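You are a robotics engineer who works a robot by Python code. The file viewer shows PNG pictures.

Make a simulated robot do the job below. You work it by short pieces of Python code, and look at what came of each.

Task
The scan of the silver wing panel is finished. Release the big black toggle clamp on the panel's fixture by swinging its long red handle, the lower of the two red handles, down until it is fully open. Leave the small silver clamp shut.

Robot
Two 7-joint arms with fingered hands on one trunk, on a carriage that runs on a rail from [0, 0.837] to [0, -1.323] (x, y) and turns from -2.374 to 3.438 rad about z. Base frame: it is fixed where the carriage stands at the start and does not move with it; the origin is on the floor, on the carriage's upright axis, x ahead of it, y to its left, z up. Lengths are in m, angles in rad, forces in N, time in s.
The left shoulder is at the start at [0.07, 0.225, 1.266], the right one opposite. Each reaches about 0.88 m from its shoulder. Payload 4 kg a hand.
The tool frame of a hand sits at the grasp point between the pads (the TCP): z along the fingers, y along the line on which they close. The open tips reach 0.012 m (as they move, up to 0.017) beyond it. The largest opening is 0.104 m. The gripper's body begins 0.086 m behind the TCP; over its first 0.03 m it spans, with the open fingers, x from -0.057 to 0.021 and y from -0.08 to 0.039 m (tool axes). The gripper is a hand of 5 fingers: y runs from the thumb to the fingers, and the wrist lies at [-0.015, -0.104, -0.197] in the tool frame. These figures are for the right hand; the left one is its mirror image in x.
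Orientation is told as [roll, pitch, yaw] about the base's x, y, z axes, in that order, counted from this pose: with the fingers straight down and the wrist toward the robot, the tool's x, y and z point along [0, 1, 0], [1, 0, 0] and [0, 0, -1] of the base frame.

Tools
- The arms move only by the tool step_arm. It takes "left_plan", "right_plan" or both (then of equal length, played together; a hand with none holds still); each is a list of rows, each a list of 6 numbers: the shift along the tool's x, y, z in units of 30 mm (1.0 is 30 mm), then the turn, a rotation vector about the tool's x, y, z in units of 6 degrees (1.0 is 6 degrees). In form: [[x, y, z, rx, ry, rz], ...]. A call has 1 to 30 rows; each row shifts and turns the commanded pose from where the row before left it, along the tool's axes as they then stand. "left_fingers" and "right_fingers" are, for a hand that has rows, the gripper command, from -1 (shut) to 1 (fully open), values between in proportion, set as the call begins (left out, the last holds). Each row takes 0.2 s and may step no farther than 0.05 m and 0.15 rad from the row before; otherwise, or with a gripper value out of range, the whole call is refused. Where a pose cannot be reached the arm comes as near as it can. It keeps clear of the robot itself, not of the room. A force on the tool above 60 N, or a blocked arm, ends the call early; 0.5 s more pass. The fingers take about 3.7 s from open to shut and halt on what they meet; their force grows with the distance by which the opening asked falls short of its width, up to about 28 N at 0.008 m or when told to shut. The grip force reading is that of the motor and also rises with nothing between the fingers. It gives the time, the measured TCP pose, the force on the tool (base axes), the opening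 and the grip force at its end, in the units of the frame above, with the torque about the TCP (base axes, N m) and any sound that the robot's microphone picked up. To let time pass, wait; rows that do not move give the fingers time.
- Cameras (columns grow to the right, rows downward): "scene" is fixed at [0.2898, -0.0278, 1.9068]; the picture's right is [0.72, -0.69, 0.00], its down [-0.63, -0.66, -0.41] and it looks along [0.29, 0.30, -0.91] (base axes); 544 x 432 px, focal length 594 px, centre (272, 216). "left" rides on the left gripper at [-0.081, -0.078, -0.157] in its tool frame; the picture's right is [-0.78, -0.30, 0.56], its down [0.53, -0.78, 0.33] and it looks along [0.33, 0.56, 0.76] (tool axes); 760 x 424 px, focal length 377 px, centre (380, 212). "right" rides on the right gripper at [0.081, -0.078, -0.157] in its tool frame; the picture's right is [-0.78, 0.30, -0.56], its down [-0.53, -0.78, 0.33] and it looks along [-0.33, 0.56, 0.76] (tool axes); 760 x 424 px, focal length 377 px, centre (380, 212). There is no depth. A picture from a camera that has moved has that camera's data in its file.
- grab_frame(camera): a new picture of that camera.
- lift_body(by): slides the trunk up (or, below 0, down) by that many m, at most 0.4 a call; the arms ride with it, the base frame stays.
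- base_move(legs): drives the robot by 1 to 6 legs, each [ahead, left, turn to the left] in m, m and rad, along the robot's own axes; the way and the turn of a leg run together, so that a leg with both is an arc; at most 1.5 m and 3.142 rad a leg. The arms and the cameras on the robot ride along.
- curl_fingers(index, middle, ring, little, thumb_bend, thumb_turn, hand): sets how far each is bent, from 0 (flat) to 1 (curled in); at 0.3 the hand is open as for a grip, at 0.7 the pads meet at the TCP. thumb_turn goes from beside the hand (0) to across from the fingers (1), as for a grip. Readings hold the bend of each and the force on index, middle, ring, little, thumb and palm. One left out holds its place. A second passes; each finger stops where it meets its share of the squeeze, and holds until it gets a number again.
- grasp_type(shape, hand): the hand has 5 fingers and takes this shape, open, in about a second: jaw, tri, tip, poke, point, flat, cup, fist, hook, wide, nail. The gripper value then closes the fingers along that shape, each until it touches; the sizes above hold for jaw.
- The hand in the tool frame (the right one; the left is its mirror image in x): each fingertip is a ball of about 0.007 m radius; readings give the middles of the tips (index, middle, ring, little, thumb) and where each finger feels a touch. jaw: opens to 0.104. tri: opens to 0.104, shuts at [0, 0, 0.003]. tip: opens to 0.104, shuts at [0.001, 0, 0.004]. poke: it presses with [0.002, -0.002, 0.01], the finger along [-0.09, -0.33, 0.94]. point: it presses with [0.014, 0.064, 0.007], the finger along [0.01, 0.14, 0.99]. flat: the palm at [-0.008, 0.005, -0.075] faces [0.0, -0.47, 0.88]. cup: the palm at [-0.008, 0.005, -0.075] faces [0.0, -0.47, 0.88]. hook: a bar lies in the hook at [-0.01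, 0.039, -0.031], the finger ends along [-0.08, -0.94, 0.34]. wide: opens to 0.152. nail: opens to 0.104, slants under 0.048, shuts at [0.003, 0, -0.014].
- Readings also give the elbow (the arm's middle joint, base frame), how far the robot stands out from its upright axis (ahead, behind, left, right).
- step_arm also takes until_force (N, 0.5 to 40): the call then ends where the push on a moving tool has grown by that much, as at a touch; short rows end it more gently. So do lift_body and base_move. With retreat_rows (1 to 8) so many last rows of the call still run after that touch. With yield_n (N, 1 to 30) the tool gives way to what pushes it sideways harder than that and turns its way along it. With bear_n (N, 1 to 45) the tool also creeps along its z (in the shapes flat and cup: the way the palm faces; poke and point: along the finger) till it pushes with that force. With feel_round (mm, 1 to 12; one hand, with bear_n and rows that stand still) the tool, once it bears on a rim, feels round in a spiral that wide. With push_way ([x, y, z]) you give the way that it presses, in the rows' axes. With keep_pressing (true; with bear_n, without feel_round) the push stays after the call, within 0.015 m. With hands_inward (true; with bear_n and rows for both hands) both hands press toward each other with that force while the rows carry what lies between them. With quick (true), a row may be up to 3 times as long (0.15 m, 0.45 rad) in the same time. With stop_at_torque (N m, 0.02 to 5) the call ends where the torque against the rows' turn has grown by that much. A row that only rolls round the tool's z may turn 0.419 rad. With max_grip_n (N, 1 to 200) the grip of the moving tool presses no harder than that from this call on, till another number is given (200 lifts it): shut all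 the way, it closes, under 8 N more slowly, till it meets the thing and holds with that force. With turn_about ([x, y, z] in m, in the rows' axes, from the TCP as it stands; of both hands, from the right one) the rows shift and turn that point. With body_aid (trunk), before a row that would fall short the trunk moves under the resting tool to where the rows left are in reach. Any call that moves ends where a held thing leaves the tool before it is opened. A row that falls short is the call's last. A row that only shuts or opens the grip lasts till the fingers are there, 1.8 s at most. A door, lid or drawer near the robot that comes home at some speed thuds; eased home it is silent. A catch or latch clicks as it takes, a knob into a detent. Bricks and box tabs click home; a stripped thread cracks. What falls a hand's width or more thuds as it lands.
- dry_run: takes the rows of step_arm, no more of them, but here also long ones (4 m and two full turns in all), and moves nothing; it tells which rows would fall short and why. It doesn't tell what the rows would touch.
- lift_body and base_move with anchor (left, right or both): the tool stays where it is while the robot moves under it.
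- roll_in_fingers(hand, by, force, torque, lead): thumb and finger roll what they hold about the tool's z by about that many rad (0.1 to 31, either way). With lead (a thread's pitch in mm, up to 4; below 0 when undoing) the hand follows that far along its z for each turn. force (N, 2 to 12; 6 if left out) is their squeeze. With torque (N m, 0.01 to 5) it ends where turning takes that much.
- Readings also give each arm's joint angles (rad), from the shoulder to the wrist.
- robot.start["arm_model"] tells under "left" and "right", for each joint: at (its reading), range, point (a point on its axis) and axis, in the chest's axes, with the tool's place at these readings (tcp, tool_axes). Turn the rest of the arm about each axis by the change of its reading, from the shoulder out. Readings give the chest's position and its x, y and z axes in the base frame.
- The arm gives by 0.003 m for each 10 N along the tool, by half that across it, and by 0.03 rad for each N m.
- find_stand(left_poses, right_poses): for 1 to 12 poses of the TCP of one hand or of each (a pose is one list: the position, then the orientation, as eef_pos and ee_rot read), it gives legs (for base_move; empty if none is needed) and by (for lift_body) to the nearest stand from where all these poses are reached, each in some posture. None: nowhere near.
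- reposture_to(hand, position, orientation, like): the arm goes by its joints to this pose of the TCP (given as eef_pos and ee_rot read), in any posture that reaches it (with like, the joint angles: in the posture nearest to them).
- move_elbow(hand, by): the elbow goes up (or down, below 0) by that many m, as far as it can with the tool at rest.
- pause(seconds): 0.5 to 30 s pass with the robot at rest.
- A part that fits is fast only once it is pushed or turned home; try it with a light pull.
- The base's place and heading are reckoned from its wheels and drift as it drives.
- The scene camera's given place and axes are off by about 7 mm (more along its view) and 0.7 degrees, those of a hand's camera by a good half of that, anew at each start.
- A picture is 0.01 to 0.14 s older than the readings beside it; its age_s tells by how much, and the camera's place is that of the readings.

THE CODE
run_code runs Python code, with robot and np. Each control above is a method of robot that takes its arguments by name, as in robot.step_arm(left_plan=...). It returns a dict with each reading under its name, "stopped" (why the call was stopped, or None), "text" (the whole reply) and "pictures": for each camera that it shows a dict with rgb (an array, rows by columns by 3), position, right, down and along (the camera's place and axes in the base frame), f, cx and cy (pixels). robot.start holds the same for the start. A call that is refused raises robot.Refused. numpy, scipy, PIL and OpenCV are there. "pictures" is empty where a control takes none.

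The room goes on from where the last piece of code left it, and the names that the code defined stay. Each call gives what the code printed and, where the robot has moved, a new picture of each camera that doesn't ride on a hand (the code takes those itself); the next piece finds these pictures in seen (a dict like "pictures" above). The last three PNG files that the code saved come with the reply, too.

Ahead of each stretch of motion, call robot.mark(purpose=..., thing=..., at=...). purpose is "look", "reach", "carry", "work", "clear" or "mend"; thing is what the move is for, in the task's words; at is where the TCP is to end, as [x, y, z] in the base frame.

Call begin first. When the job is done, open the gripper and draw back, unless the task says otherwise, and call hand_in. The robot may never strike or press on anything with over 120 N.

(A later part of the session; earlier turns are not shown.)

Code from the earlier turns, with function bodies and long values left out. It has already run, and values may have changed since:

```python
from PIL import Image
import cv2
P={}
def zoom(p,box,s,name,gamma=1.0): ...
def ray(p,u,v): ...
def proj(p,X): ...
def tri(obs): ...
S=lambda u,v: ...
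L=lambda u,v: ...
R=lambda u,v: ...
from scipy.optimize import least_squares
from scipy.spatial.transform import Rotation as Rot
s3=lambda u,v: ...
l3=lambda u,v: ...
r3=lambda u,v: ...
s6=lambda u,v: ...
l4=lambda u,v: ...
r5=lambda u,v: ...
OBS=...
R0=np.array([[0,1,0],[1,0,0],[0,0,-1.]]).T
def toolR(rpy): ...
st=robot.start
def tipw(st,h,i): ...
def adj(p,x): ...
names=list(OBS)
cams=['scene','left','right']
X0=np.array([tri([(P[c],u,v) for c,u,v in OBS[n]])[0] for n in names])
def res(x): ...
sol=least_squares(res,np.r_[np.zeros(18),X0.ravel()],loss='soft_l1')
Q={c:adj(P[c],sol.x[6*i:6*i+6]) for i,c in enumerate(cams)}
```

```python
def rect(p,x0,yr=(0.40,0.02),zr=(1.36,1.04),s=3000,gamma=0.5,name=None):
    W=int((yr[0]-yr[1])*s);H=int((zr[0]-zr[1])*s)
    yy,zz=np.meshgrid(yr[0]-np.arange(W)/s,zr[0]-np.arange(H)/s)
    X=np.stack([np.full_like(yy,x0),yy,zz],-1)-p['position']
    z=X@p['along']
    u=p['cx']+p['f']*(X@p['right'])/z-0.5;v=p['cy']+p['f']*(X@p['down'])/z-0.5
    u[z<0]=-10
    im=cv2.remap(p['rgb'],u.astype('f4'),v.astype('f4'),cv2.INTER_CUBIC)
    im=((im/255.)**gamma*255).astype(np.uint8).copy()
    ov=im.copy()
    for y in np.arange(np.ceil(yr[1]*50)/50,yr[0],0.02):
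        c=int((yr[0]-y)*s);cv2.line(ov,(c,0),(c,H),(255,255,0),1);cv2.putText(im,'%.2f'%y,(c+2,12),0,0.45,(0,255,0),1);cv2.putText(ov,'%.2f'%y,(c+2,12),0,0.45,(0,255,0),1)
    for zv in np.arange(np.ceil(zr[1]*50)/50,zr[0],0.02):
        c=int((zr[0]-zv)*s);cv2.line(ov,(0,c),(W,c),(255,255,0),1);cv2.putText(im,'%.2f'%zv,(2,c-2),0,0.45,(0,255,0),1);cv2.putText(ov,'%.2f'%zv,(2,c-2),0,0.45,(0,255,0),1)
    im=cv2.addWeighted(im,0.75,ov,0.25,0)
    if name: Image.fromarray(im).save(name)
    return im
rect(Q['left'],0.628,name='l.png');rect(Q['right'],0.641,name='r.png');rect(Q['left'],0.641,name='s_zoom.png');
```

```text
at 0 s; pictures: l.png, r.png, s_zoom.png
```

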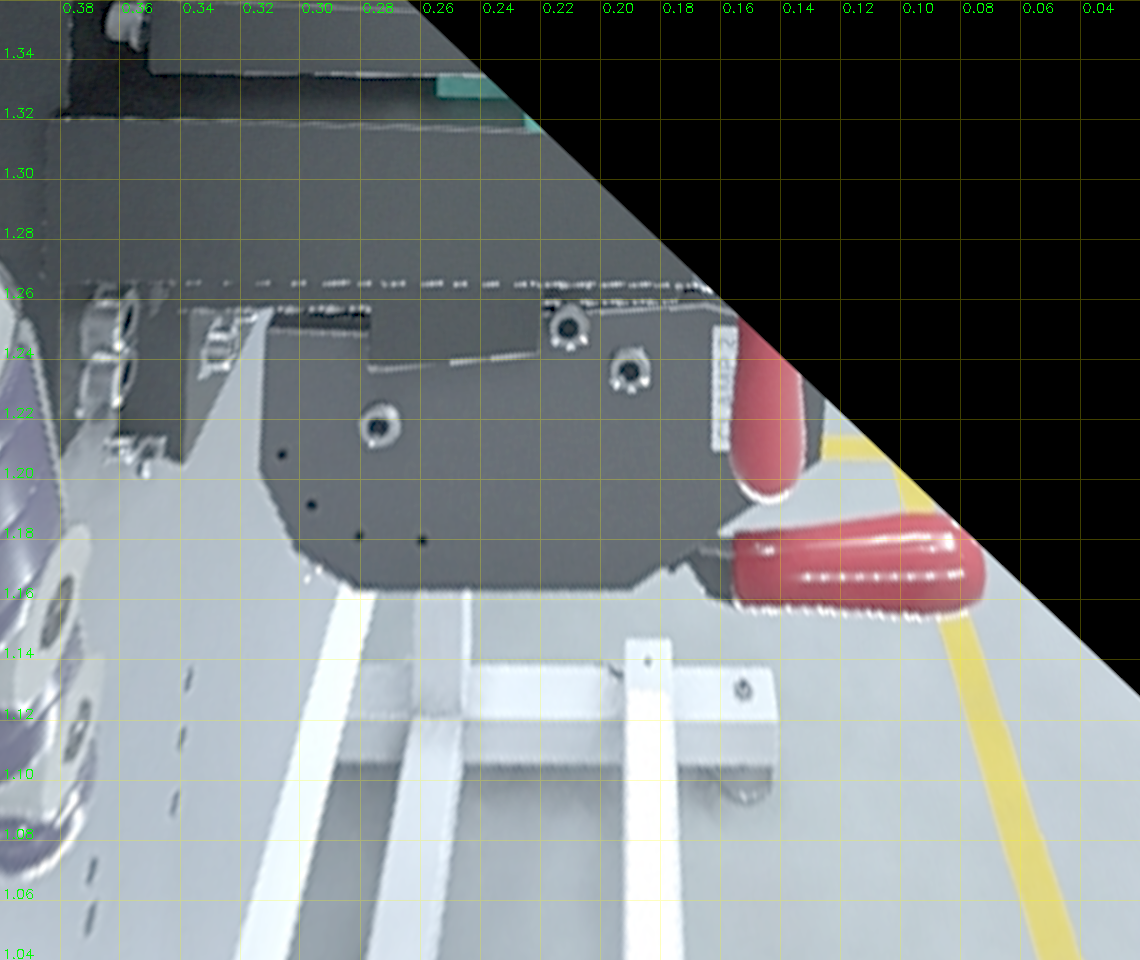

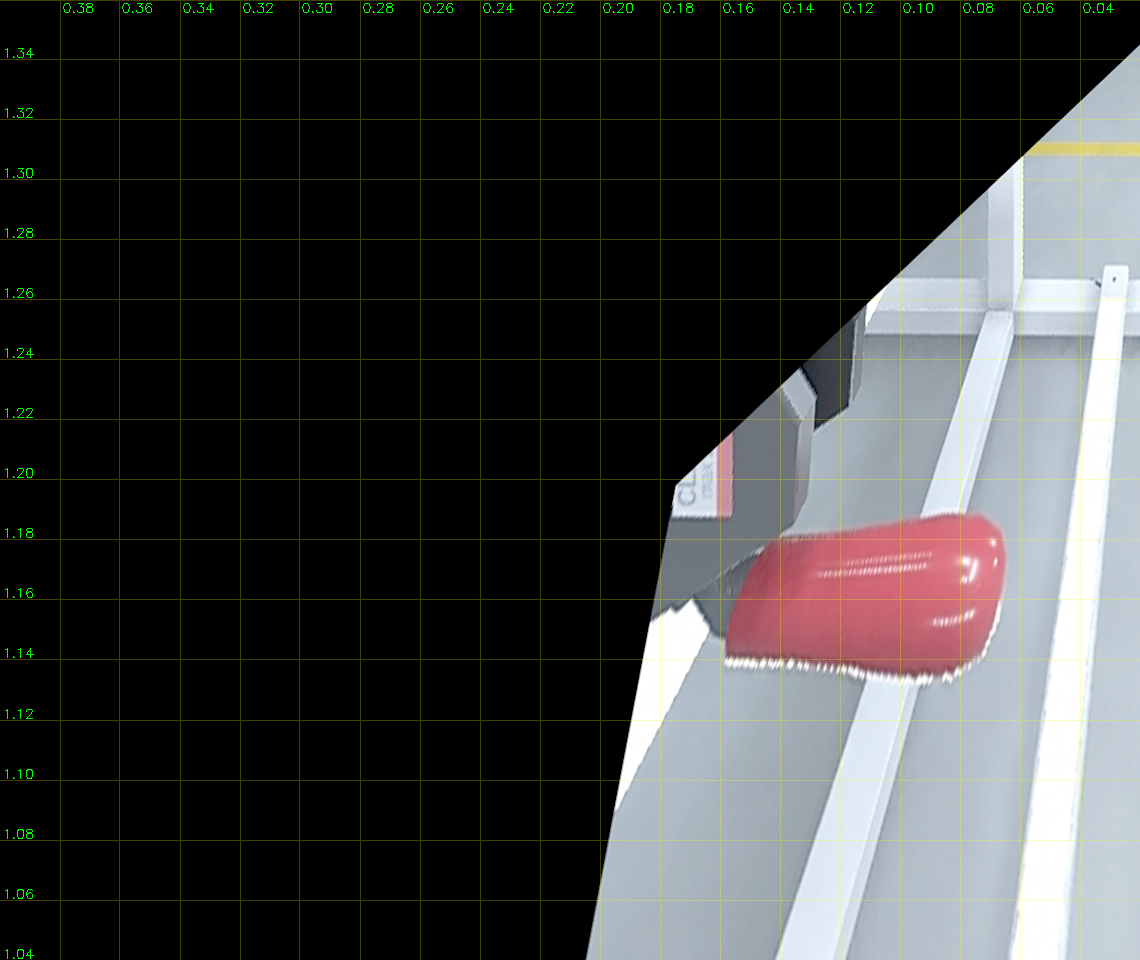

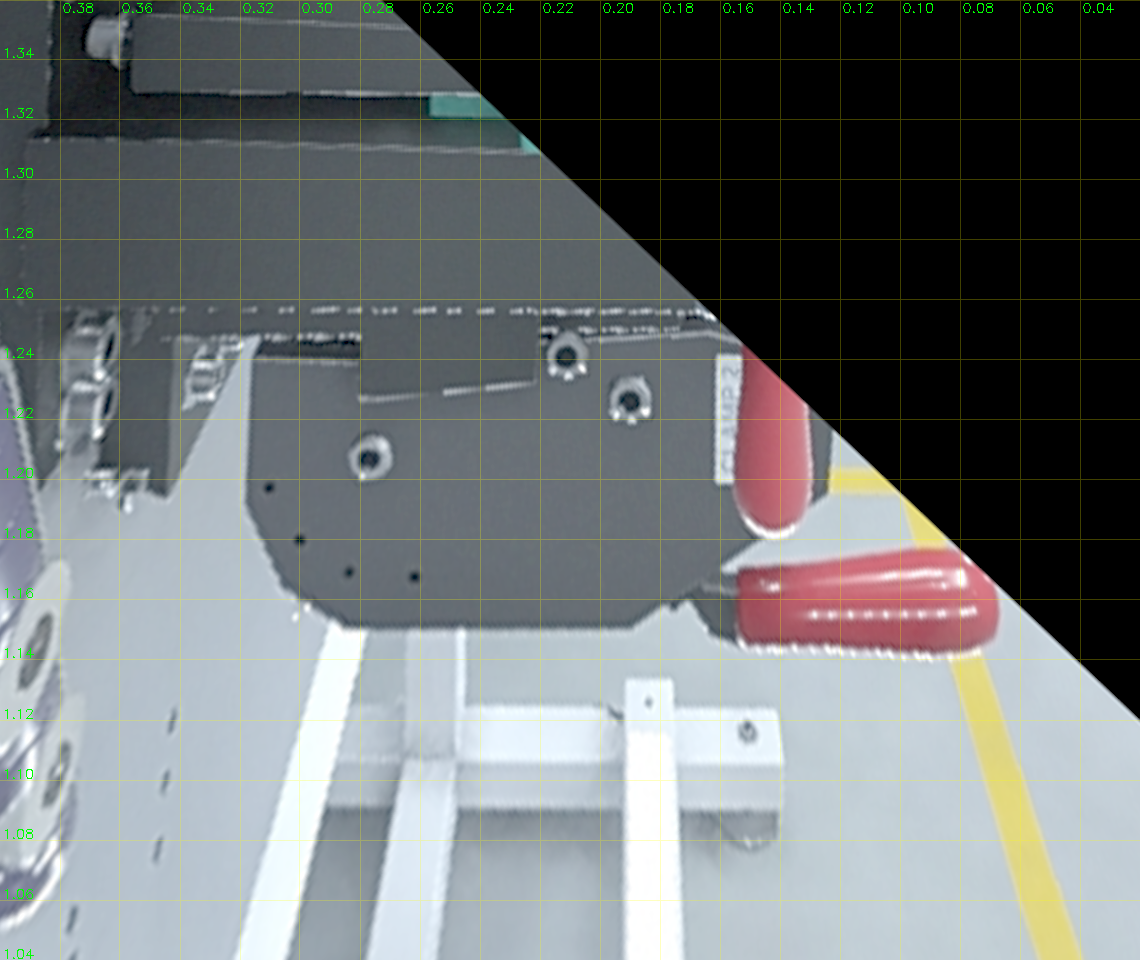

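```python
from scipy.spatial.transform import Slerp
def onx(p,u,v,x0):
    o,d=ray(p,u,v);return (o+d*(x0-o[0])/d[0]).round(3)
sc=Q['scene']
print('arm top',onx(sc,290+570/6,100+110/6,0.636),onx(sc,290+648/6,100+172/6,0.636),'arm low',onx(sc,290+535/6,100+470/6,0.636))
for x0 in (0.655,0.67):
    print('block',[onx(sc,250+u/4,40+v/4,x0) for u,v in [(630,325),(880,525),(922,458),(622,513),(695,383)]])
def rows_from(p0,Ra,poses):
    rows=[]
    for p,Rb in poses:
        rows.append(list(Ra.T@(p-p0)/0.03)+list(Rot.from_matrix(Ra.T@Rb).as_rotvec()/np.radians(6)))
        p0,Ra=p,Rb
    return [[float(a) for a in r] for r in rows]
def graspR(pitch,sw):
    return toolR([0,np.radians(pitch),0])@Rot.from_rotvec([0,np.radians(sw),0]).as_matrix()
def arc(p,Rg,piv,angs):
    out=[]
    for a in angs:
        M=Rot.from_rotvec([np.radians(a),0,0]).as_matrix()
        out.append((piv+M@(p-piv),M@Rg))
    return out
p0=np.array(st['right_eef_pos']);Rs=toolR(st['right_ee_rot'])
piv=np.array([0.644,0.272,1.221])
H=np.array([0.644,0.096,1.157])
for pitch,sw in [(-60,0),(-60,15),(-45,0),(-45,15),(-70,15)]:
    Rg=graspR(pitch,sw);g=H+Rg[:,2]*0.005
    poses=[(g-Rg[:,2]*0.06,Rg),(g,Rg)]+arc(g,Rg,piv,range(10,91,10))
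    r=robot.dry_run(right_plan=rows_from(p0,Rs,poses))
    print(pitch,sw,r['text'])
    for p,Rm in [poses[1],poses[-4],poses[-2]]:
        print('  tcp',p.round(3),'wrist',(p+Rm@[-0.015,-0.104,-0.197]).round(3),'cam',(p+Rm@[0.081,-0.078,-0.157]).round(3))
```

```text
arm top [0.636 0.165 1.37 ] [0.636 0.146 1.37 ] arm low [0.636 0.149 1.257]
block [array([0.655, 0.148, 1.364]), array([0.655, 0.061, 1.364]), array([0.655, 0.06 , 1.398]), array([0.655, 0.129, 1.284]), array([0.655, 0.124, 1.362])]
block [array([0.67 , 0.155, 1.342]), array([0.67 , 0.064, 1.341]), array([0.67 , 0.064, 1.377]), array([0.67 , 0.135, 1.259]), array([0.67 , 0.13 , 1.339])]
-60 0 right hand would fall short: row 8, 9, 10, 11 (row 8: the arm would meet the robot's body; short by 0.025 m and 0.14 rad; no clear posture reaches the last pose from here; with body_aid the robot looks for a place from which the rows are in reach)
right fingertips at the last pose, as now bent (base frame): [[0.68, 0.29, 1.05], [0.682, 0.29, 1.033], [0.678, 0.288, 1.016], [0.661, 0.28, 1.001], [0.621, 0.391, 1.044]]
  tcp [0.648 0.096 1.154] wrist [0.426 0.081 1.163] cam [0.473 0.177 1.165]
  tcp [0.648 0.242 1.035] wrist [0.426 0.227 1.027] cam [0.473 0.273 1.111]
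  tcp [0.648 0.307 1.036] wrist [0.426 0.296 1.023] cam [0.473 0.31  1.118]
-60 15 right hand would fall short: row 8, 9, 10, 11 (row 8: the arm would meet the robot's body; short by 0.021 m and 0.122 rad; no clear posture reaches the last pose from here; with body_aid the robot looks for a place from which the rows are in reach)
right fingertips at the last pose, as now bent (base frame): [[0.678, 0.289, 1.053], [0.683, 0.291, 1.036], [0.684, 0.292, 1.019], [0.67, 0.286, 1.0], [0.62, 0.391, 1.047]]
  tcp [0.648 0.097 1.155] wrist [0.435 0.032 1.158] cam [0.46  0.135 1.173]
  tcp [0.648 0.242 1.036] wrist [0.435 0.207 0.981] cam [0.46  0.245 1.078]
  tcp [0.648 0.307 1.037] wrist [0.435 0.293 0.973] cam [0.46  0.295 1.078]
-45 0 right hand would fall short: row 9, 10, 11 (row 9: the arm would meet the robot's body; short by 0.008 m and 0.052 rad; no clear posture reaches the last pose from here; with body_aid the robot looks for a place from which the rows are in reach)
right fingertips at the last pose, as now bent (base frame): [[0.691, 0.301, 1.05], [0.692, 0.301, 1.033], [0.689, 0.299, 1.016], [0.675, 0.287, 1.001], [0.607, 0.383, 1.044]]
  tcp [0.648 0.096 1.153] wrist [0.435 0.081 1.219] cam [0.481 0.177 1.209]
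  tcp [0.648 0.242 1.035] wrist [0.435 0.178 1.055] cam [0.481 0.235 1.133]
  tcp [0.648 0.308 1.036] wrist [0.435 0.241 1.033] cam [0.481 0.267 1.125]
-45 15 right hand would fall short: row 9, 10, 11 (row 9: the arm would meet the robot's body; short by 0.026 m and 0.14 rad; no clear posture reaches the last pose from here; with body_aid the robot looks for a place from which the rows are in reach)
right fingertips at the last pose, as now bent (base frame): [[0.69, 0.3, 1.053], [0.694, 0.303, 1.037], [0.694, 0.303, 1.019], [0.683, 0.294, 1.0], [0.607, 0.383, 1.047]]
  tcp [0.647 0.097 1.154] wrist [0.442 0.032 1.212] cam [0.47  0.135 1.22 ]
  tcp [0.647 0.243 1.036] wrist [0.442 0.16  1.008] cam [0.47  0.204 1.102]
  tcp [0.647 0.308 1.037] wrist [0.442 0.239 0.983] cam [0.47  0.249 1.086]
-70 15 right hand would fall short: row 7, 8, 9, 10, 11 (row 7: the arm would meet the robot's body; short by 0.014 m and 0.07 rad; no clear posture reaches the last pose from here; with body_aid the robot looks for a place from which the rows are in reach)
right fingertips at the last pose, as now bent (base frame): [[0.669, 0.284, 1.053], [0.675, 0.285, 1.036], [0.675, 0.286, 1.019], [0.661, 0.283, 0.999], [0.63, 0.395, 1.047]]
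  tcp [0.649 0.097 1.155] wrist [0.438 0.032 1.121] cam [0.46  0.135 1.141]
  tcp [0.649 0.242 1.037] wrist [0.438 0.238 0.963] cam [0.46  0.273 1.062]
  tcp [0.649 0.306 1.038] wrist [0.438 0.328 0.967] cam [0.46  0.327 1.072]
at 0 s; pictures: scene
```

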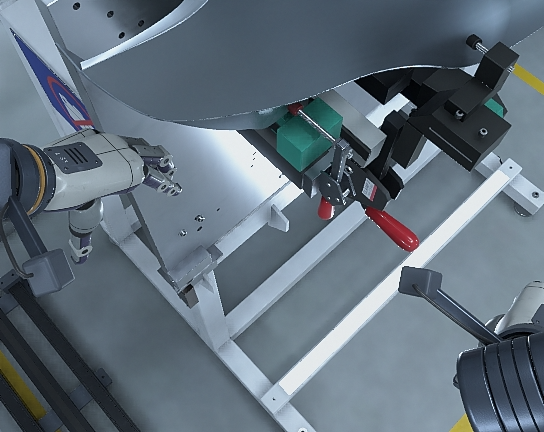

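```python
for pv in ([0.644,0.272,1.221],[0.644,0.19,1.236],[0.644,0.20,1.19]):
  pv=np.array(pv);print('PIV',pv)
  for pitch,sw in [(-45,-10),(-45,0),(-38,0),(-38,10),(-30,0),(-30,15)]:
    Rg=graspR(pitch,sw);g=H+Rg[:,2]*0.005
    poses=[(g-Rg[:,2]*0.06,Rg),(g,Rg)]+arc(g,Rg,pv,range(10,81 if pv[1]>0.25 else 101,10))
    r=robot.dry_run(right_plan=rows_from(p0,Rs,poses))
    print(pitch,sw,r['text'].split('\n')[0][:330])
    print('   cam',(g+Rg@[0.081,-0.078,-0.157]).round(3))
```

```text
PIV [0.644 0.272 1.221]
-45 -10 right hand would fall short: row 9, 10 (row 9: the arm would meet the robot's body; short by 0.017 m and 0.087 rad; no clear posture reaches the last pose from here; it does with the tool turned by [0.07, 0.157, 0.489] rad about the base axes; with body_aid the robot looks for a place from which the rows are in reach)
   cam [0.493 0.202 1.198]
-45 0 right hand would fall short: row 9, 10 (row 9: the arm would meet the robot's body; short by 0.008 m and 0.052 rad; no clear posture reaches the last pose from here; it does with the tool turned by [0.0, 0.087, 0.524] rad about the base axes; with body_aid the robot looks for a place from which the rows are in reach)
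   cam [0.481 0.177 1.209]
-38 0 right hand would fall short: row 10 (row 10: the arm would meet the robot's body; short by 0.024 m and 0.122 rad; the last pose is in reach with the trunk moved by -0.35 m; with body_aid the robot looks for a place from which the rows are in reach)
   cam [0.489 0.177 1.229]
-38 10 right hand would fall short: row 9, 10 (row 9: the arm would meet the robot's body; short by 0.004 m and 0.017 rad; no clear posture reaches the last pose from here; it does with the tool turned by [-0.332, 0.244, 0.332] rad about the base axes; with body_aid the robot looks for a place from which the rows are in reach)
   cam [0.482 0.149 1.238]
-30 0 right hand would fall short: row 10 (row 10: the arm would meet the robot's body; short by 0.004 m and 0.017 rad; the last pose is in reach with the trunk moved by -0.15 m; with body_aid the robot looks for a place from which the rows are in reach)
   cam [0.5   0.177 1.25 ]
-30 15 right hand would fall short: row 9, 10 (row 9: the arm would meet the robot's body; short by 0.007 m and 0.035 rad; the last pose is in reach with the trunk moved by -0.05 m; with body_aid the robot looks for a place from which the rows are in reach)
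   cam [0.493 0.135 1.263]
PIV [0.644 0.19  1.236]
-45 -10 right hand would fall short: row 12 (row 12: the arm would meet the robot's body; short by 0.006 m and 0.052 rad; the last pose is in reach with the trunk moved by -0.15 m; with body_aid the robot looks for a place from which the rows are in reach)
   cam [0.493 0.202 1.198]
-45 0 right hand would fall short: row 11, 12 (row 11: the arm would meet the robot's body; short by 0.003 m and 0.017 rad; the last pose is in reach with the trunk moved by -0.05 m; with body_aid the robot looks for a place from which the rows are in reach)
   cam [0.481 0.177 1.209]
-38 0 right hand would fall short: row 12 (row 12: the arm would meet the robot's body; short by 0.013 m and 0.105 rad; another posture of the arm reaches the last pose; with body_aid the robot looks for a place from which the rows are in reach)
   cam [0.489 0.177 1.229]
-38 10 right hand would fall short: row 11, 12 (row 11: the arm would meet the robot's body; short by 0.014 m and 0.105 rad; the last pose is in reach with the trunk moved by -0.05 m; with body_aid the robot looks for a place from which the rows are in reach)
   cam [0.482 0.149 1.238]
-30 0 right hand would fall short: row 12 (row 12: the arm would meet the robot's body; short by 0.004 m and 0.035 rad; another posture of the arm reaches the last pose; with body_aid the robot looks for a place from which the rows are in reach)
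   cam [0.5   0.177 1.25 ]
-30 15 right hand would fall short: row 11, 12 (row 11: the arm would meet the robot's body; short by 0.018 m and 0.14 rad; the last pose is in reach with the trunk moved by -0.1 m; with body_aid the robot looks for a place from which the rows are in reach)
   cam [0.493 0.135 1.263]
PIV [0.644 0.2   1.19 ]
-45 -10 every row is in reach
   cam [0.493 0.202 1.198]
-45 0 right hand would fall short: row 12 (row 12: the arm would meet the robot's body; short by 0.018 m and 0.157 rad; another posture of the arm reaches the last pose; with body_aid the robot looks for a place from which the rows are in reach)
   cam [0.481 0.177 1.209]
-38 0 right hand would fall short: row 12 (row 12: the arm would meet the robot's body; short by 0.011 m and 0.105 rad; another posture of the arm reaches the last pose; with body_aid the robot looks for a place from which the rows are in reach)
   cam [0.489 0.177 1.229]
-38 10 right hand would fall short: row 11, 12 (row 11: the arm would meet the robot's body; short by 0.014 m and 0.122 rad; the last pose is in reach with the trunk moved by -0.05 m; with body_aid the robot looks for a place from which the rows are in reach)
   cam [0.482 0.149 1.238]
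-30 0 right hand would fall short: row 12 (row 12: the arm would meet the robot's body; short by 0.005 m and 0.052 rad; another posture of the arm reaches the last pose; with body_aid the robot looks for a place from which the rows are in reach)
   cam [0.5   0.177 1.25 ]
-30 15 right hand would fall short: row 11, 12 (row 11: the arm would meet the robot's body; short by 0.019 m and 0.175 rad; the last pose is in reach with the trunk moved by -0.1 m; with body_aid the robot looks for a place from which the rows are in reach)
   cam [0.493 0.135 1.263]
at 0 s; pictures: scene
```

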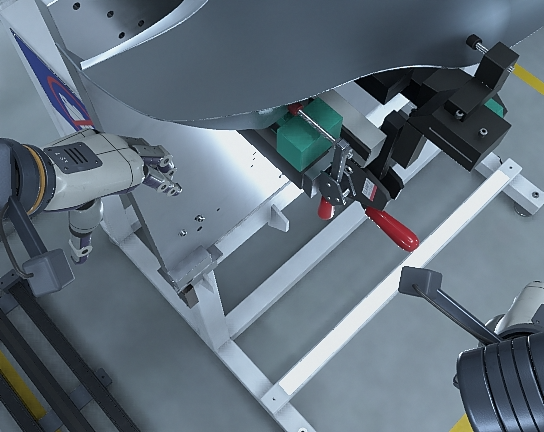

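```python
H=np.array([0.644,0.094,1.1565])
Rg=graspR(-40,4);g=H+Rg[:,2]*0.005
pre=g-Rg[:,2]*0.05
def path(pa,Ra,pb,Rb,n,ease=True):
    sl=Slerp([0,1],Rot.from_matrix([Ra,Rb]));out=[]
    for i in range(1,n+1):
        t=i/n
        if ease: t=0.5*t+0.5*(3*t*t-2*t**3)
        out.append((pa+(pb-pa)*t,sl(min(t,1)).as_matrix()))
    return out
rows=rows_from(p0,Rs,path(p0,Rs,pre,Rg,10))
print(robot.dry_run(right_plan=rows)['text'])
robot.mark(purpose='reach',thing='long red handle of the big black toggle clamp',at=[float(a) for a in g])
r=robot.grasp_type(shape='tri',hand='right')
r=robot.step_arm(right_plan=rows,right_fingers=0.35)
print(r['text'])
def look(tag=''):
    out={}
    for i,c in enumerate(cams):
        p=robot.grab_frame(camera=c)['pictures'][c]
        if c=='scene': out[c]=adj(p,sol.x[:6])
        else:
            B0=np.array([P[c][k] for k in('right','down','along')]).T;B1=np.array([p[k] for k in('right','down','along')]).T
            M=B1@B0.T;x=sol.x[6*i:6*i+6]
            out[c]=adj(p,np.r_[M@x[:3],M@x[3:]])
    return out
V1=look()
im=V1['right']['rgb'].copy()
for X in [H,[0.6449,0.0786,1.157],[0.642,0.1517,1.1575]]:
    u,v=proj(V1['right'],X);cv2.circle(im,(int(u),int(v)),2,(0,255,0),-1)
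Image.fromarray(im).resize((1520,848),Image.LANCZOS).save('r.png');Image.fromarray(V1['left']['rgb']).save('l.png')
```

```text
every row is in reach
right fingertips at the last pose, as now bent (base frame): [[0.661, 0.098, 1.225], [0.663, 0.081, 1.224], [0.662, 0.063, 1.226], [0.649, 0.047, 1.239], [0.571, 0.092, 1.15]]
time: 3.4
left_eef_pos: [0.3589, 0.2749, 1.3472]
left_ee_rot: [0.0, -0.002, 0.003]
left_contact_force: [0.4, -0.8, -0.1]
left_wrist_torque: [0.01, 0.02, 0.03]
left_opening: 0.1035
left_grasp_force: 0.1
left_shape: jaw
left_bend: [0.3, 0.3, 0.3, 0.3, 0.3, 0.97]
left_finger forces: [0.0, 0.0, 0.0, 0.0, 0.0, 0.0]
left_fingertips: [[-0.0065, 0.0577, 0.0032], [0.011, 0.0584, 0.0035], [0.0275, 0.0607, -0.0003], [0.043, 0.0564, -0.0185], [0.0008, -0.0592, 0.0018]]
left_joint angles: [0.234, 2.122, 0.592, 2.171, 2.051, -1.384, 0.827]
left_elbow: [0.0438, 0.5095, 1.448]
right_eef_pos: [0.6145, 0.0914, 1.1921]
right_ee_rot: [0.064, -0.703, 0.002]
right_contact_force: [-0.2, -0.6, 0.5]
right_wrist_torque: [-0.01, 0.02, -0.01]
right_opening: 0.0694
right_grasp_force: 0.1
right_shape: tri
right_bend: [0.43, 0.43, 0.95, 0.96, 0.43, 0.99]
right_finger forces: [0.0, 0.1, 0.1, 0.1, 0.0, 0.0]
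right_fingertips: [[0.0089, 0.0425, 0.0036], [-0.0084, 0.0414, 0.0049], [-0.0245, -0.0072, -0.0556], [-0.0373, -0.0078, -0.0617], [0.0008, -0.0431, 0.0026]]
right_joint angles: [1.576, 0.154, -1.539, 1.787, 0.234, -1.587, 1.595]
right_elbow: [0.4082, -0.2544, 1.2644]
right joints allow a turn about the tool's z of: [0.698, -1.396]
trunk travel left (down, up): [-0.761, 0.179]
robot x, y, heading: [-0.0007, -0.0003, 0.001]
stands out: [0.661, 0.228, 1.057, 1.543]
chest position: [0.0009, -0.0003, 1.2623]
chest axes: [[1.0, 0.0, 0.0], [0.0, 1.0, -0.0004], [0.0, 0.0004, 1.0]]
at 3 s; pictures: scene, r.png, l.png
```

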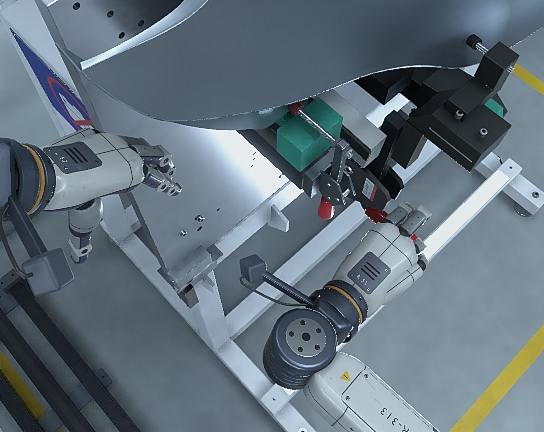

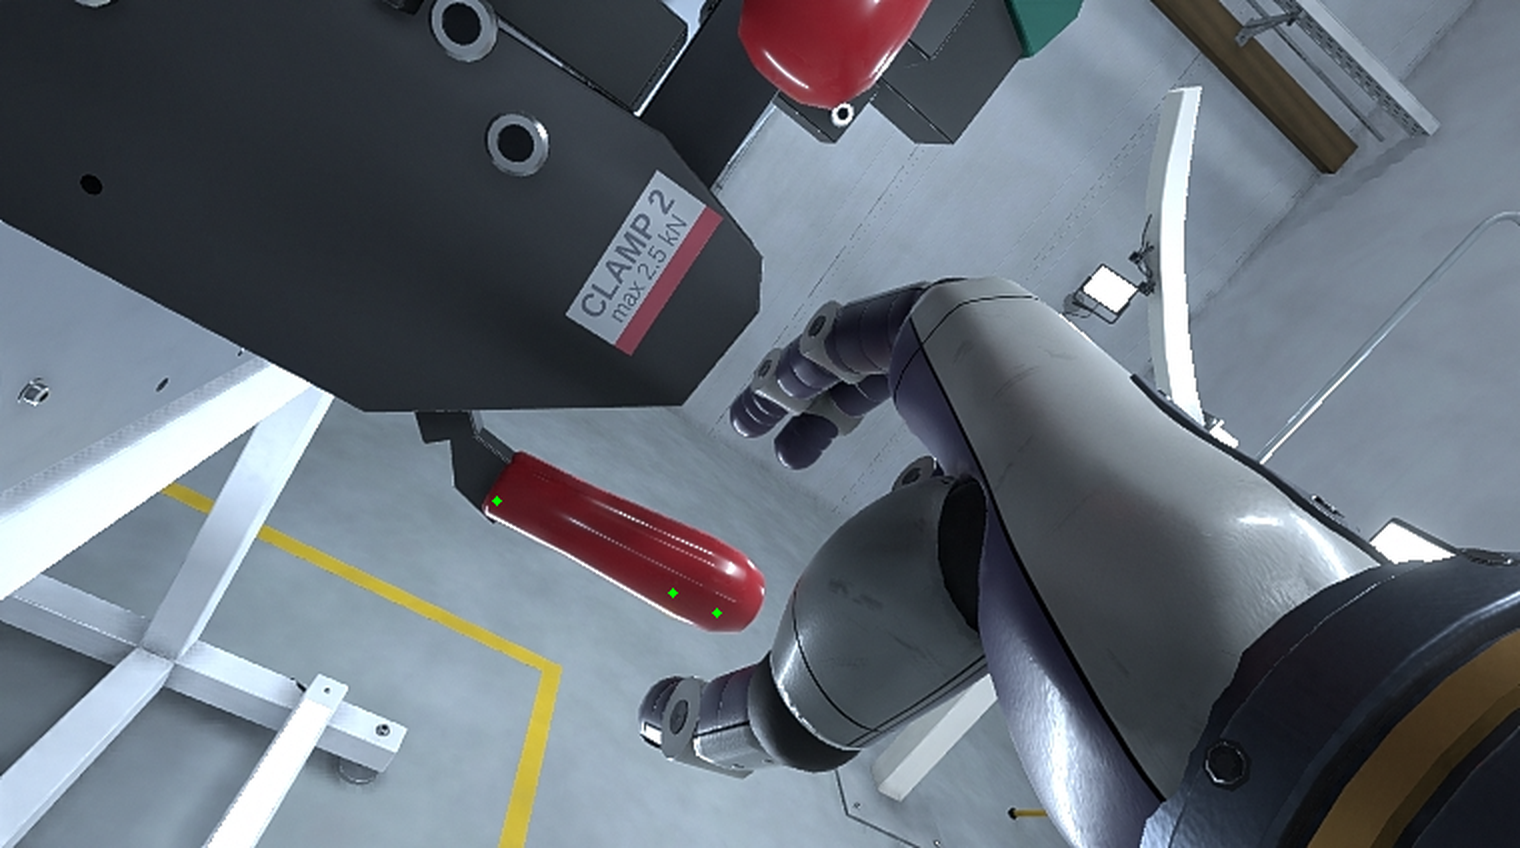

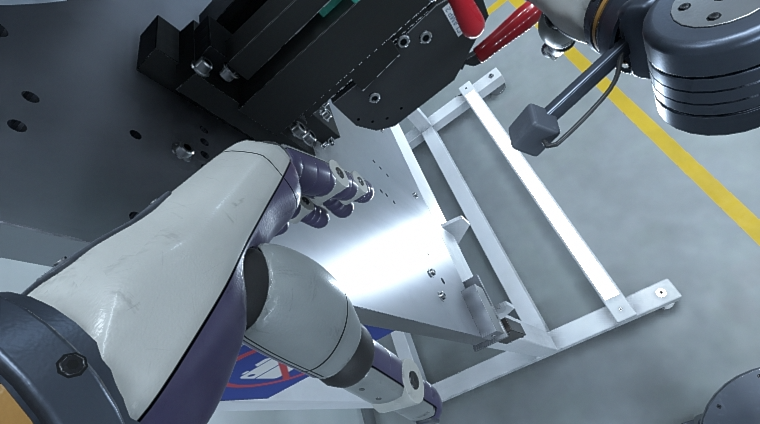

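```python
P['right2']=robot.grab_frame(camera='right')['pictures']['right']
q2=lambda u,v:('right2',u/2,v/2)
OBS2={k:list(v) for k,v in OBS.items()}
for k,o in dict(hole_far=q2(327,690),bolt_far=q2(383,730),tip=q2(722,588),base=q2(503,484),lab=q2(631,355),plo=q2(683,404),pup=q2(758,310),lab2=q2(566,315),lab3=q2(659,170)).items(): OBS2[k].append(o)
OBS2['ph']=[l4(484,433),q2(91,184)]
OBS2['bolt1']=[l4(583,153),q2(516,143)]
OBS2['bolt2']=[l4(493,169),q2(462,23)]
names2=list(OBS2)
def Bm(p): return np.array([p[k] for k in('right','down','along')]).T
def mk(x):
    Q={c:adj(P[c],x[6*i:6*i+6]) for i,c in enumerate(cams)}
    M=Bm(P['right2'])@Bm(P['right']).T
    Q['right2']=adj(P['right2'],np.r_[M@x[12:15],M@x[15:18]]+x[18:24])
    return Q
def res2(x):
    Q=mk(x);X=x[24:].reshape(-1,3);r=[]
    for n,Xi in zip(names2,X):
        for c,u,v in OBS2[n]: r+=list((proj(Q[c],Xi)-[u,v])/(1.5 if n in('tip','base','small') else 0.5))
    for i,c in enumerate(cams):
        k=1 if c=='scene' else .55
        r+=list(x[6*i:6*i+3]/(0.005*k))+list(x[6*i+3:6*i+6]/(0.008*k))
    r+=list(x[18:21]/0.001)+list(x[21:24]/0.003)
    D=dict(zip(names2,X))
    r+=[(D['hole_far'][2]-D['hole_near'][2])/0.003]
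    return np.array(r)
X0=np.array([tri([(P[c],u,v) for c,u,v in OBS2[n]])[0] for n in names2])
sol=least_squares(res2,np.r_[np.zeros(24),X0.ravel()],loss='soft_l1')
print(sol.cost,sol.x[:24].reshape(4,6).round(4));Q=mk(sol.x)
for n in names2: print(n,tri([(Q[c],u,v) for c,u,v in OBS2[n]]))
rect(Q['right2'],0.641,yr=(0.34,0.02),zr=(1.36,1.08),name='r.png');
```

```text
13.660383288825084 [[-0.0014  0.0074  0.0002  0.0125 -0.0121  0.0047]
 [ 0.0006 -0.002   0.0018  0.002  -0.0001  0.0013]
 [-0.0038  0.0003  0.0046 -0.0009  0.0004 -0.005 ]
 [-0.0006 -0.0009 -0.0008 -0.0003  0.0004 -0.0016]]
hole_far (array([1.6036, 0.1619, 0.1217]), [array([-0. , -0.3]), array([-0. , -0.2]), array([-0.1,  0.3]), array([-0. ,  0.2])])
bolt_far (array([1.6022, 0.041 , 0.0902]), [array([-0.1,  0.2]), array([0.1, 0.3]), array([ 0.2, -0.1]), array([ 0.1, -0.3])])
hole_near (array([0.4737, 0.1658, 0.1204]), [array([ 0. , -0.2]), array([0.1, 0.1]), array([ 0.1, -0. ])])
bolt_near (array([0.4736, 0.0452, 0.0895]), [array([0.1, 0.1]), array([-0.1, -0.1]), array([-0.1, -0. ])])
b1 (array([0.486 , 0.3573, 1.0378]), [array([0. , 0.1]), array([-0.1, -0. ])])
b2 (array([0.4495, 0.3567, 1.0377]), [array([-0. , -0.1]), array([ 0.1, -0. ])])
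h1 (array([0.4818, 0.359 , 1.0005]), [array([-0.1, -0.2]), array([ 0.3, -0. ])])
h2 (array([0.6046, 0.3598, 1.0633]), [array([0.1, 0.1]), array([-0.1,  0. ])])
h3 (array([0.6072, 0.3577, 1.0842]), [array([0. , 0.1]), array([-0., -0.])])
tip (array([0.6413, 0.0792, 1.1637]), [array([0.5, 0.3]), array([-1.1,  0.1]), array([-1.2, -0.5]), array([1. , 1.8])])
base (array([0.6377, 0.1517, 1.1633]), [array([-0.8,  0.6]), array([0.8, 1.6]), array([ 1.1, -0.8])])
lab (array([0.6245, 0.1437, 1.2166]), [array([-0.4, -0.1]), array([0.9, 0.4]), array([0.3, 0.1])])
plo (array([0.6257, 0.126 , 1.2124]), [array([-0.1,  0.1]), array([ 0.2, -0.2]), array([0.1, 0.2])])
pup (array([0.6258, 0.1242, 1.2428]), [array([0. , 0.3]), array([-0. , -0.6]), array([-0.2,  0. ])])
fplo (array([0.6498, 0.1266, 1.212 ]), [array([ 0.6, -0.1]), array([-1.2,  0.4])])
lab2 (array([0.624 , 0.1617, 1.2166]), [array([0. , 0.1]), array([0., 0.]), array([-0.1, -0. ])])
lab3 (array([0.6243, 0.1614, 1.2565]), [array([-0.1, -0.1]), array([ 0.2, -0.1]), array([-0.2,  0.1])])
small (array([0.5424, 0.1554, 1.2848]), [array([-0.1, -0.6]), array([ 0.9, -0. ])])
gus (array([0.6596, 0.3709, 0.8265]), [array([0.1, 0.2]), array([-0.2, -0. ])])
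ph (array([0.6256, 0.2576, 1.1856]), [array([ 0., -0.]), array([-0.2,  0. ])])
bolt1 (array([0.622 , 0.1892, 1.2439]), [array([-0. ,  0.1]), array([0.1, 0.1])])
bolt2 (array([0.6224, 0.2092, 1.2578]), [array([0., 0.]), array([-0.1, -0. ])])
at 3 s; pictures: r.png
```

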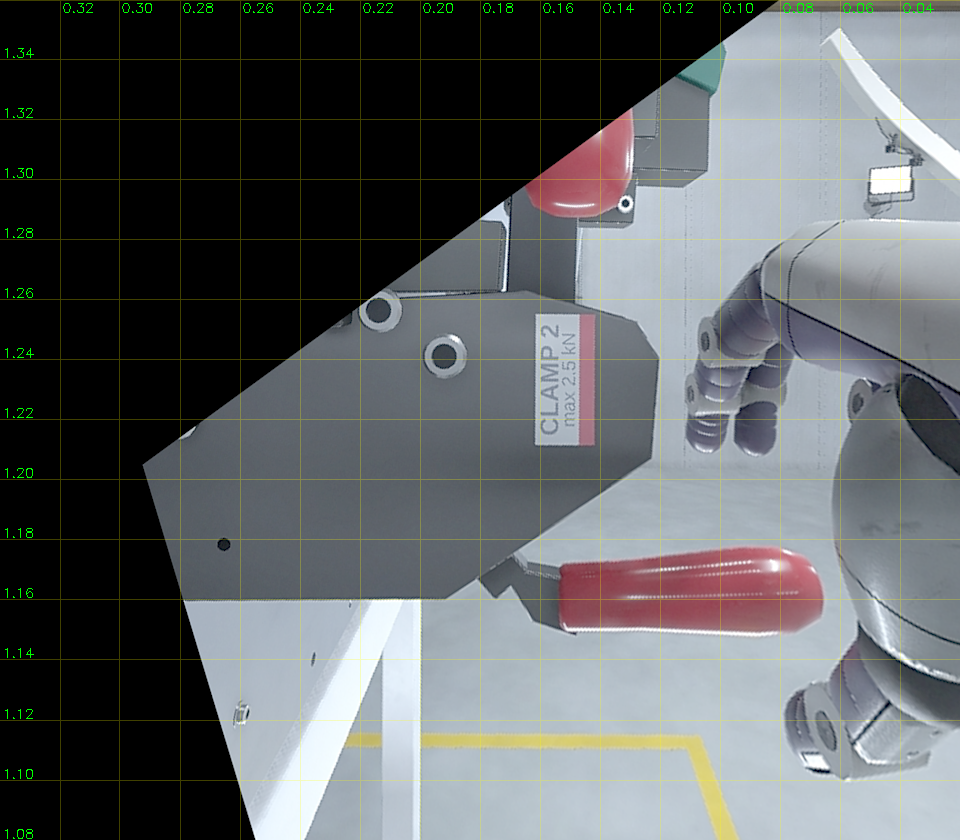

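```python
H=np.array([0.640,0.095,1.163])
g=H+Rg[:,2]*0.003
def show(r):
    print('stopped:',r['stopped'],'t',r['time'])
    for k in ['eef_pos','ee_rot','contact_force','wrist_torque','opening','grasp_force','finger forces','fingertips','joint angles','elbow']:
        print(' ',k,r['right_'+k])
    for l in r['text'].split('\n'):
        if not l.startswith(('left_','right_eef','right_ee_','right_contact_f','right_wrist','right_open','right_grasp','right_finger f','right_fingert','right_joint','right_elbow','right_shape','right_bend','chest','stands','trunk','robot x','time')): print('  >',l)
robot.mark(purpose='reach',thing='long red handle of the big black toggle clamp',at=[float(a) for a in g])
r=robot.step_arm(right_plan=rows_from(pre,Rg,path(pre,Rg,g,Rg,4)),right_fingers=0.0)
show(r)
if not r['stopped'] and np.linalg.norm(r['right_contact_force'])<4:
    r=robot.step_arm(right_plan=[[0]*6],right_fingers=-1)
    show(r)
V2=look()
Image.fromarray(V2['right']['rgb']).resize((1520,848),Image.LANCZOS).save('r.png');Image.fromarray(V2['left']['rgb']).save('l.png')
```

```text
stopped: None t 4.6
  eef_pos [0.6408, 0.095, 1.1588]
  ee_rot [0.067, -0.699, -0.001]
  contact_force [0.2, -0.5, -0.9]
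  wrist_torque [-0.01, 0.02, -0.03]
  opening 0.0514
  grasp_force 0.1
  finger forces [0.0, 0.0, 0.0, 0.0, 0.1, 0.1]
  fingertips [[0.0084, 0.0327, 0.0043], [-0.0087, 0.0314, 0.0039], [-0.0265, -0.0067, -0.0562], [-0.0373, -0.0078, -0.0617], [-0.0004, -0.0346, 0.0031]]
  joint angles [1.524, 0.14, -1.59, 1.689, 0.175, -1.494, 1.625]
  elbow [0.41, -0.2491, 1.2497]
  > right joints allow a turn about the tool's z of: [1.745, -1.571]
stopped: None t 7.4
  eef_pos [0.6459, 0.0943, 1.1506]
  ee_rot [0.064, -0.691, 0.001]
  contact_force [2.6, -0.6, -9.3]
  wrist_torque [0.03, -0.11, -0.08]
  opening 0.0136
  grasp_force 28.6
  finger forces [11.1, 6.5, 0.1, 0.1, 22.7, 0.0]
  fingertips [[0.0079, 0.0118, 0.0024], [-0.0094, 0.0081, 0.0009], [-0.0254, -0.0068, -0.0619], [-0.0363, -0.0077, -0.067], [0.001, -0.0054, -0.0001]]
  joint angles [1.517, 0.14, -1.597, 1.682, 0.169, -1.489, 1.63]
  elbow [0.4108, -0.2507, 1.2461]
  > right_mean force: [0.95, -0.26, -1.45]
  > right_touch: [[0.0091, 0.0147, -0.0071], [-0.0078, 0.009, -0.0047], -, -, [0.0016, -0.0081, -0.0111]]
  > right joints allow a turn about the tool's z of: [1.745, -1.571]
at 7 s; pictures: scene, r.png, l.png
```

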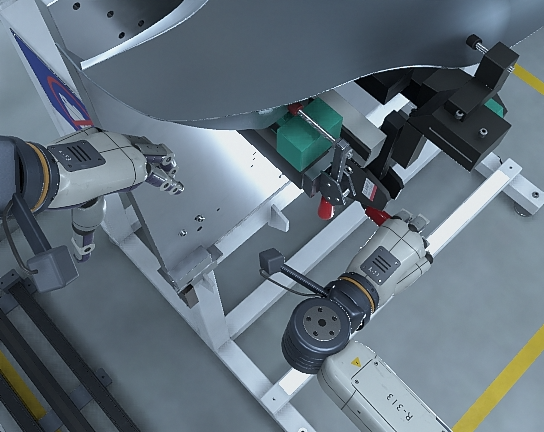

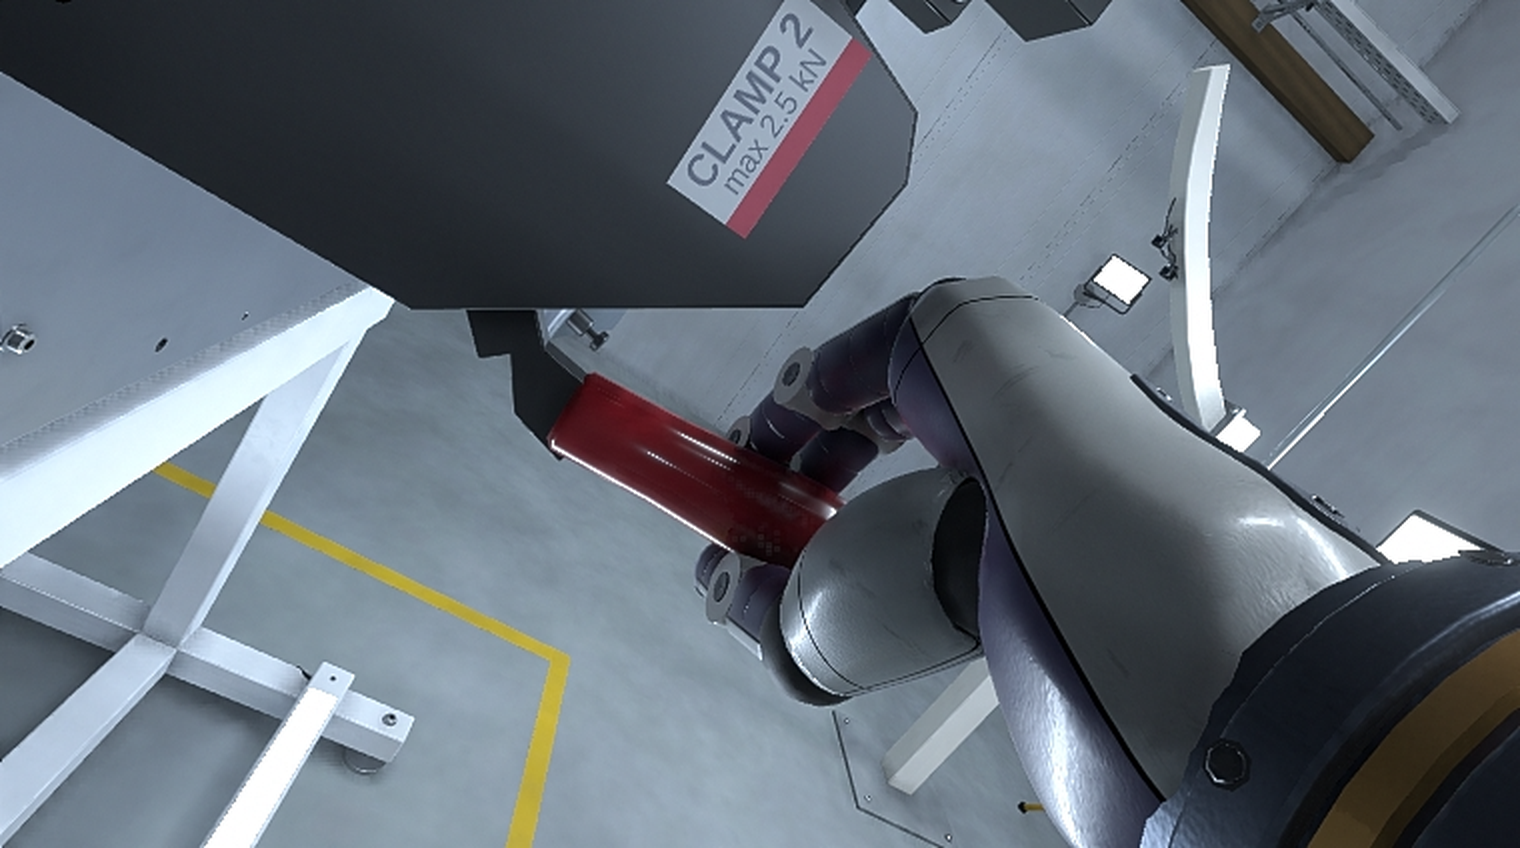

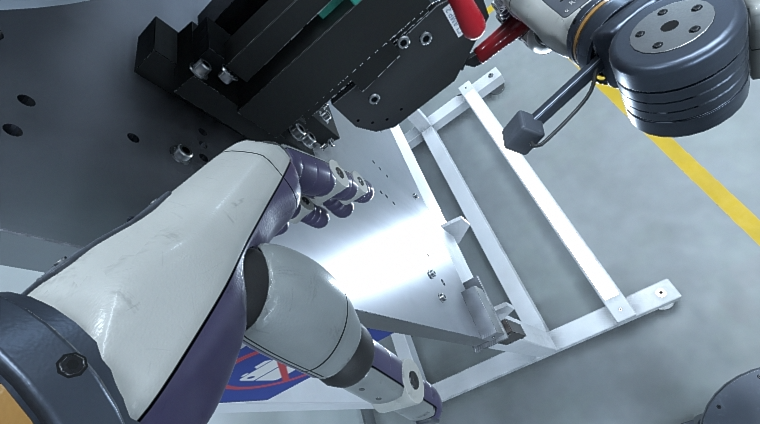

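```python
def pose(r): return np.array(r['right_eef_pos']),toolR(r['right_ee_rot'])
pg,Rgm=pose(r);hist=[(pg,Rgm)]
d=np.array([0,0.45,-0.89]);d/=np.linalg.norm(d)
robot.mark(purpose='work',thing='long red handle of the big black toggle clamp',at=[float(a) for a in pg+d*0.04])
rows=[[float(a) for a in Rgm.T@d*0.005/0.03]+[0,0,0] for i in range(8)]
r=robot.step_arm(right_plan=rows,yield_n=5)
show(r);hist.append(pose(r))
print('moved',hist[-1][0]-pg,'turned',np.degrees(Rot.from_matrix(hist[-1][1]@Rgm.T).as_rotvec()))
V3=look()
Image.fromarray(V3['right']['rgb']).save('r.png');Image.fromarray(V3['left']['rgb']).save('l.png')
a=rect(V2['right'],0.638,yr=(0.30,0.04),zr=(1.28,1.04));b=rect(V3['right'],0.638,yr=(0.30,0.04),zr=(1.28,1.04))
Image.fromarray(np.hstack([a,b])).save('s_zoom.png')
```

```text
stopped: None t 9.5
  eef_pos [0.6494, 0.1035, 1.1239]
  ee_rot [0.001, -0.739, 0.007]
  contact_force [4.3, -7.5, 3.0]
  wrist_torque [0.33, 0.22, -0.11]
  opening 0.0092
  grasp_force 27.8
  finger forces [17.3, 6.1, 0.1, 0.1, 20.8, 0.1]
  fingertips [[0.008, 0.0117, 0.0014], [-0.0118, 0.0021, -0.0013], [-0.0253, -0.0045, -0.0659], [-0.0369, -0.0065, -0.0713], [0.0025, 0.003, -0.0022]]
  joint angles [1.468, 0.072, -1.651, 1.602, 0.075, -1.517, 1.646]
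  elbow [0.409, -0.2294, 1.2283]
  > right_touch: [[0.0098, 0.022, -0.0232], [-0.0119, 0.0172, -0.0152], -, -, [0.0009, 0.0015, -0.0112]]
  > right joints allow a turn about the tool's z of: [1.047, -1.571]
moved [ 0.0035  0.0092 -0.0267] turned [-2.71480099 -2.76011625 -2.02312227]
at 10 s; pictures: scene, r.png, l.png, s_zoom.png
```

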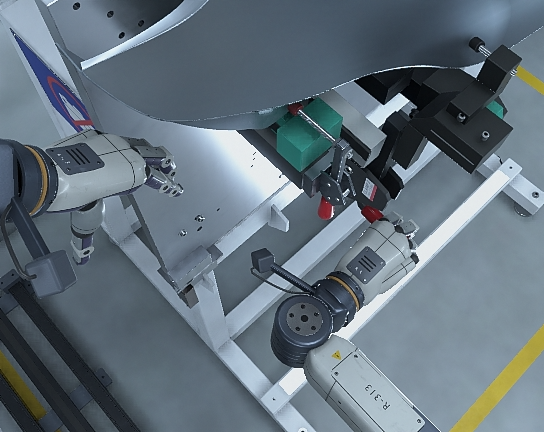

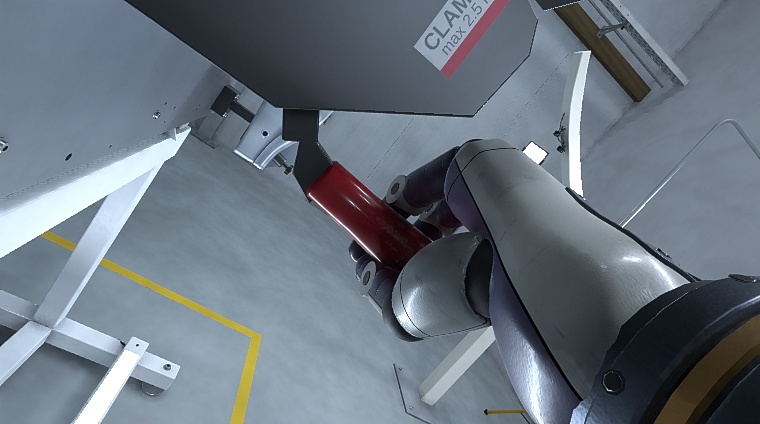

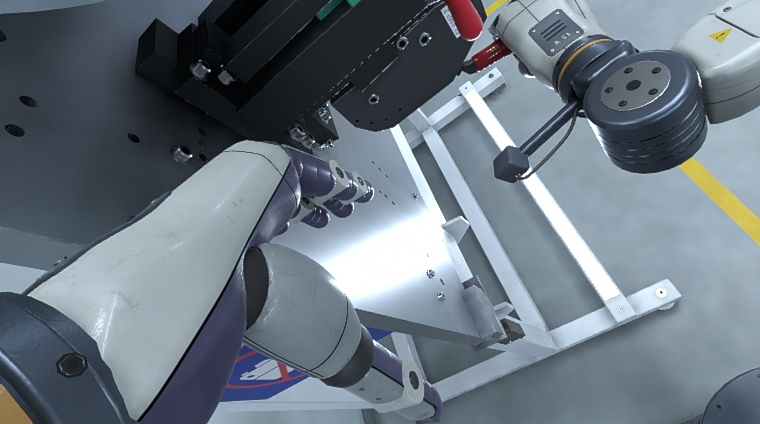

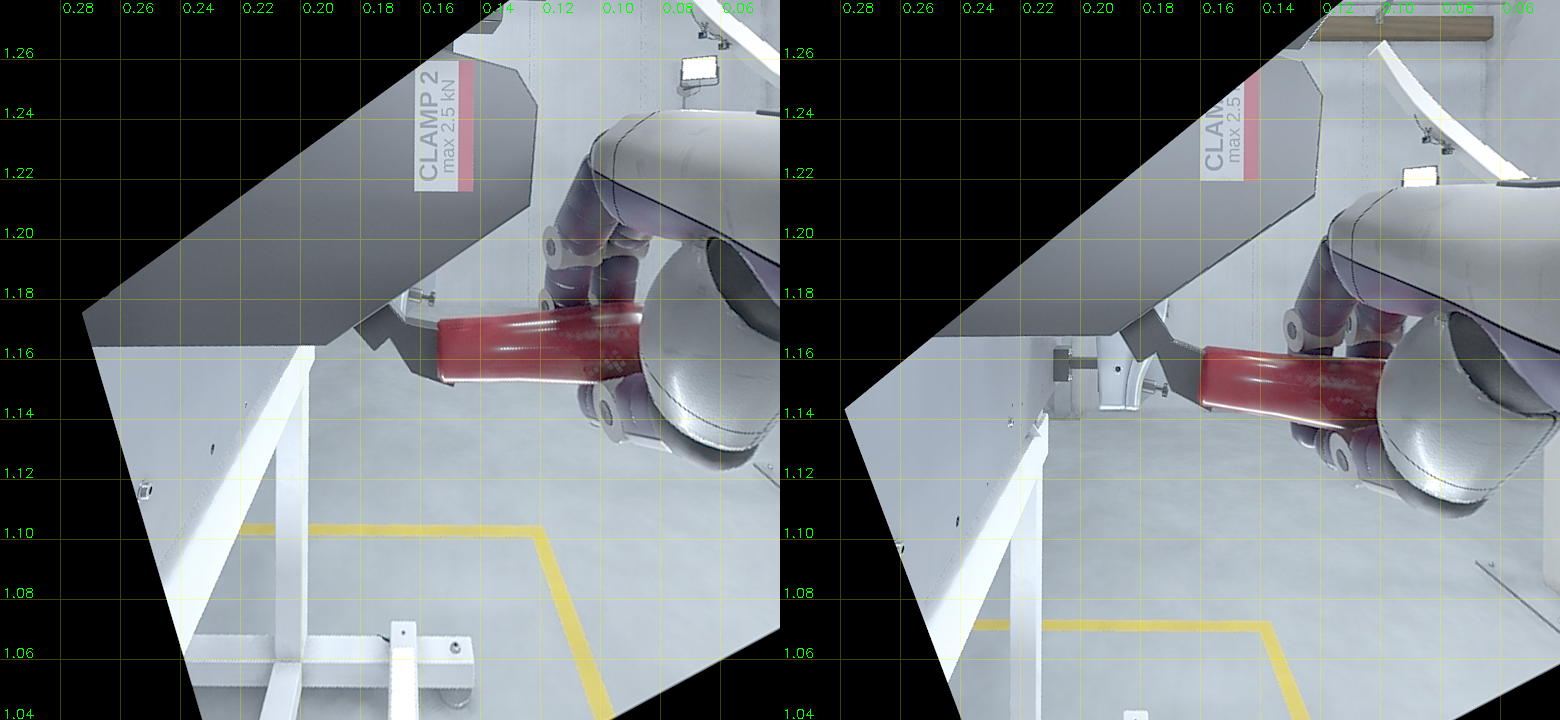

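```python
a=rect(V2['right'],0.634,yr=(0.22,0.10),zr=(1.24,1.12),s=6000);b=rect(V3['right'],0.634,yr=(0.22,0.10),zr=(1.24,1.12),s=6000)
Image.fromarray(np.hstack([a,b])).save('s_zoom.png')
a=rect(V2['right'],0.6245,yr=(0.22,0.10),zr=(1.26,1.14),s=6000);b=rect(V3['right'],0.6245,yr=(0.22,0.10),zr=(1.26,1.14),s=6000)
Image.fromarray(np.hstack([a,b])).save('r.png')
```

```text
at 10 s; pictures: s_zoom.png, r.png
```

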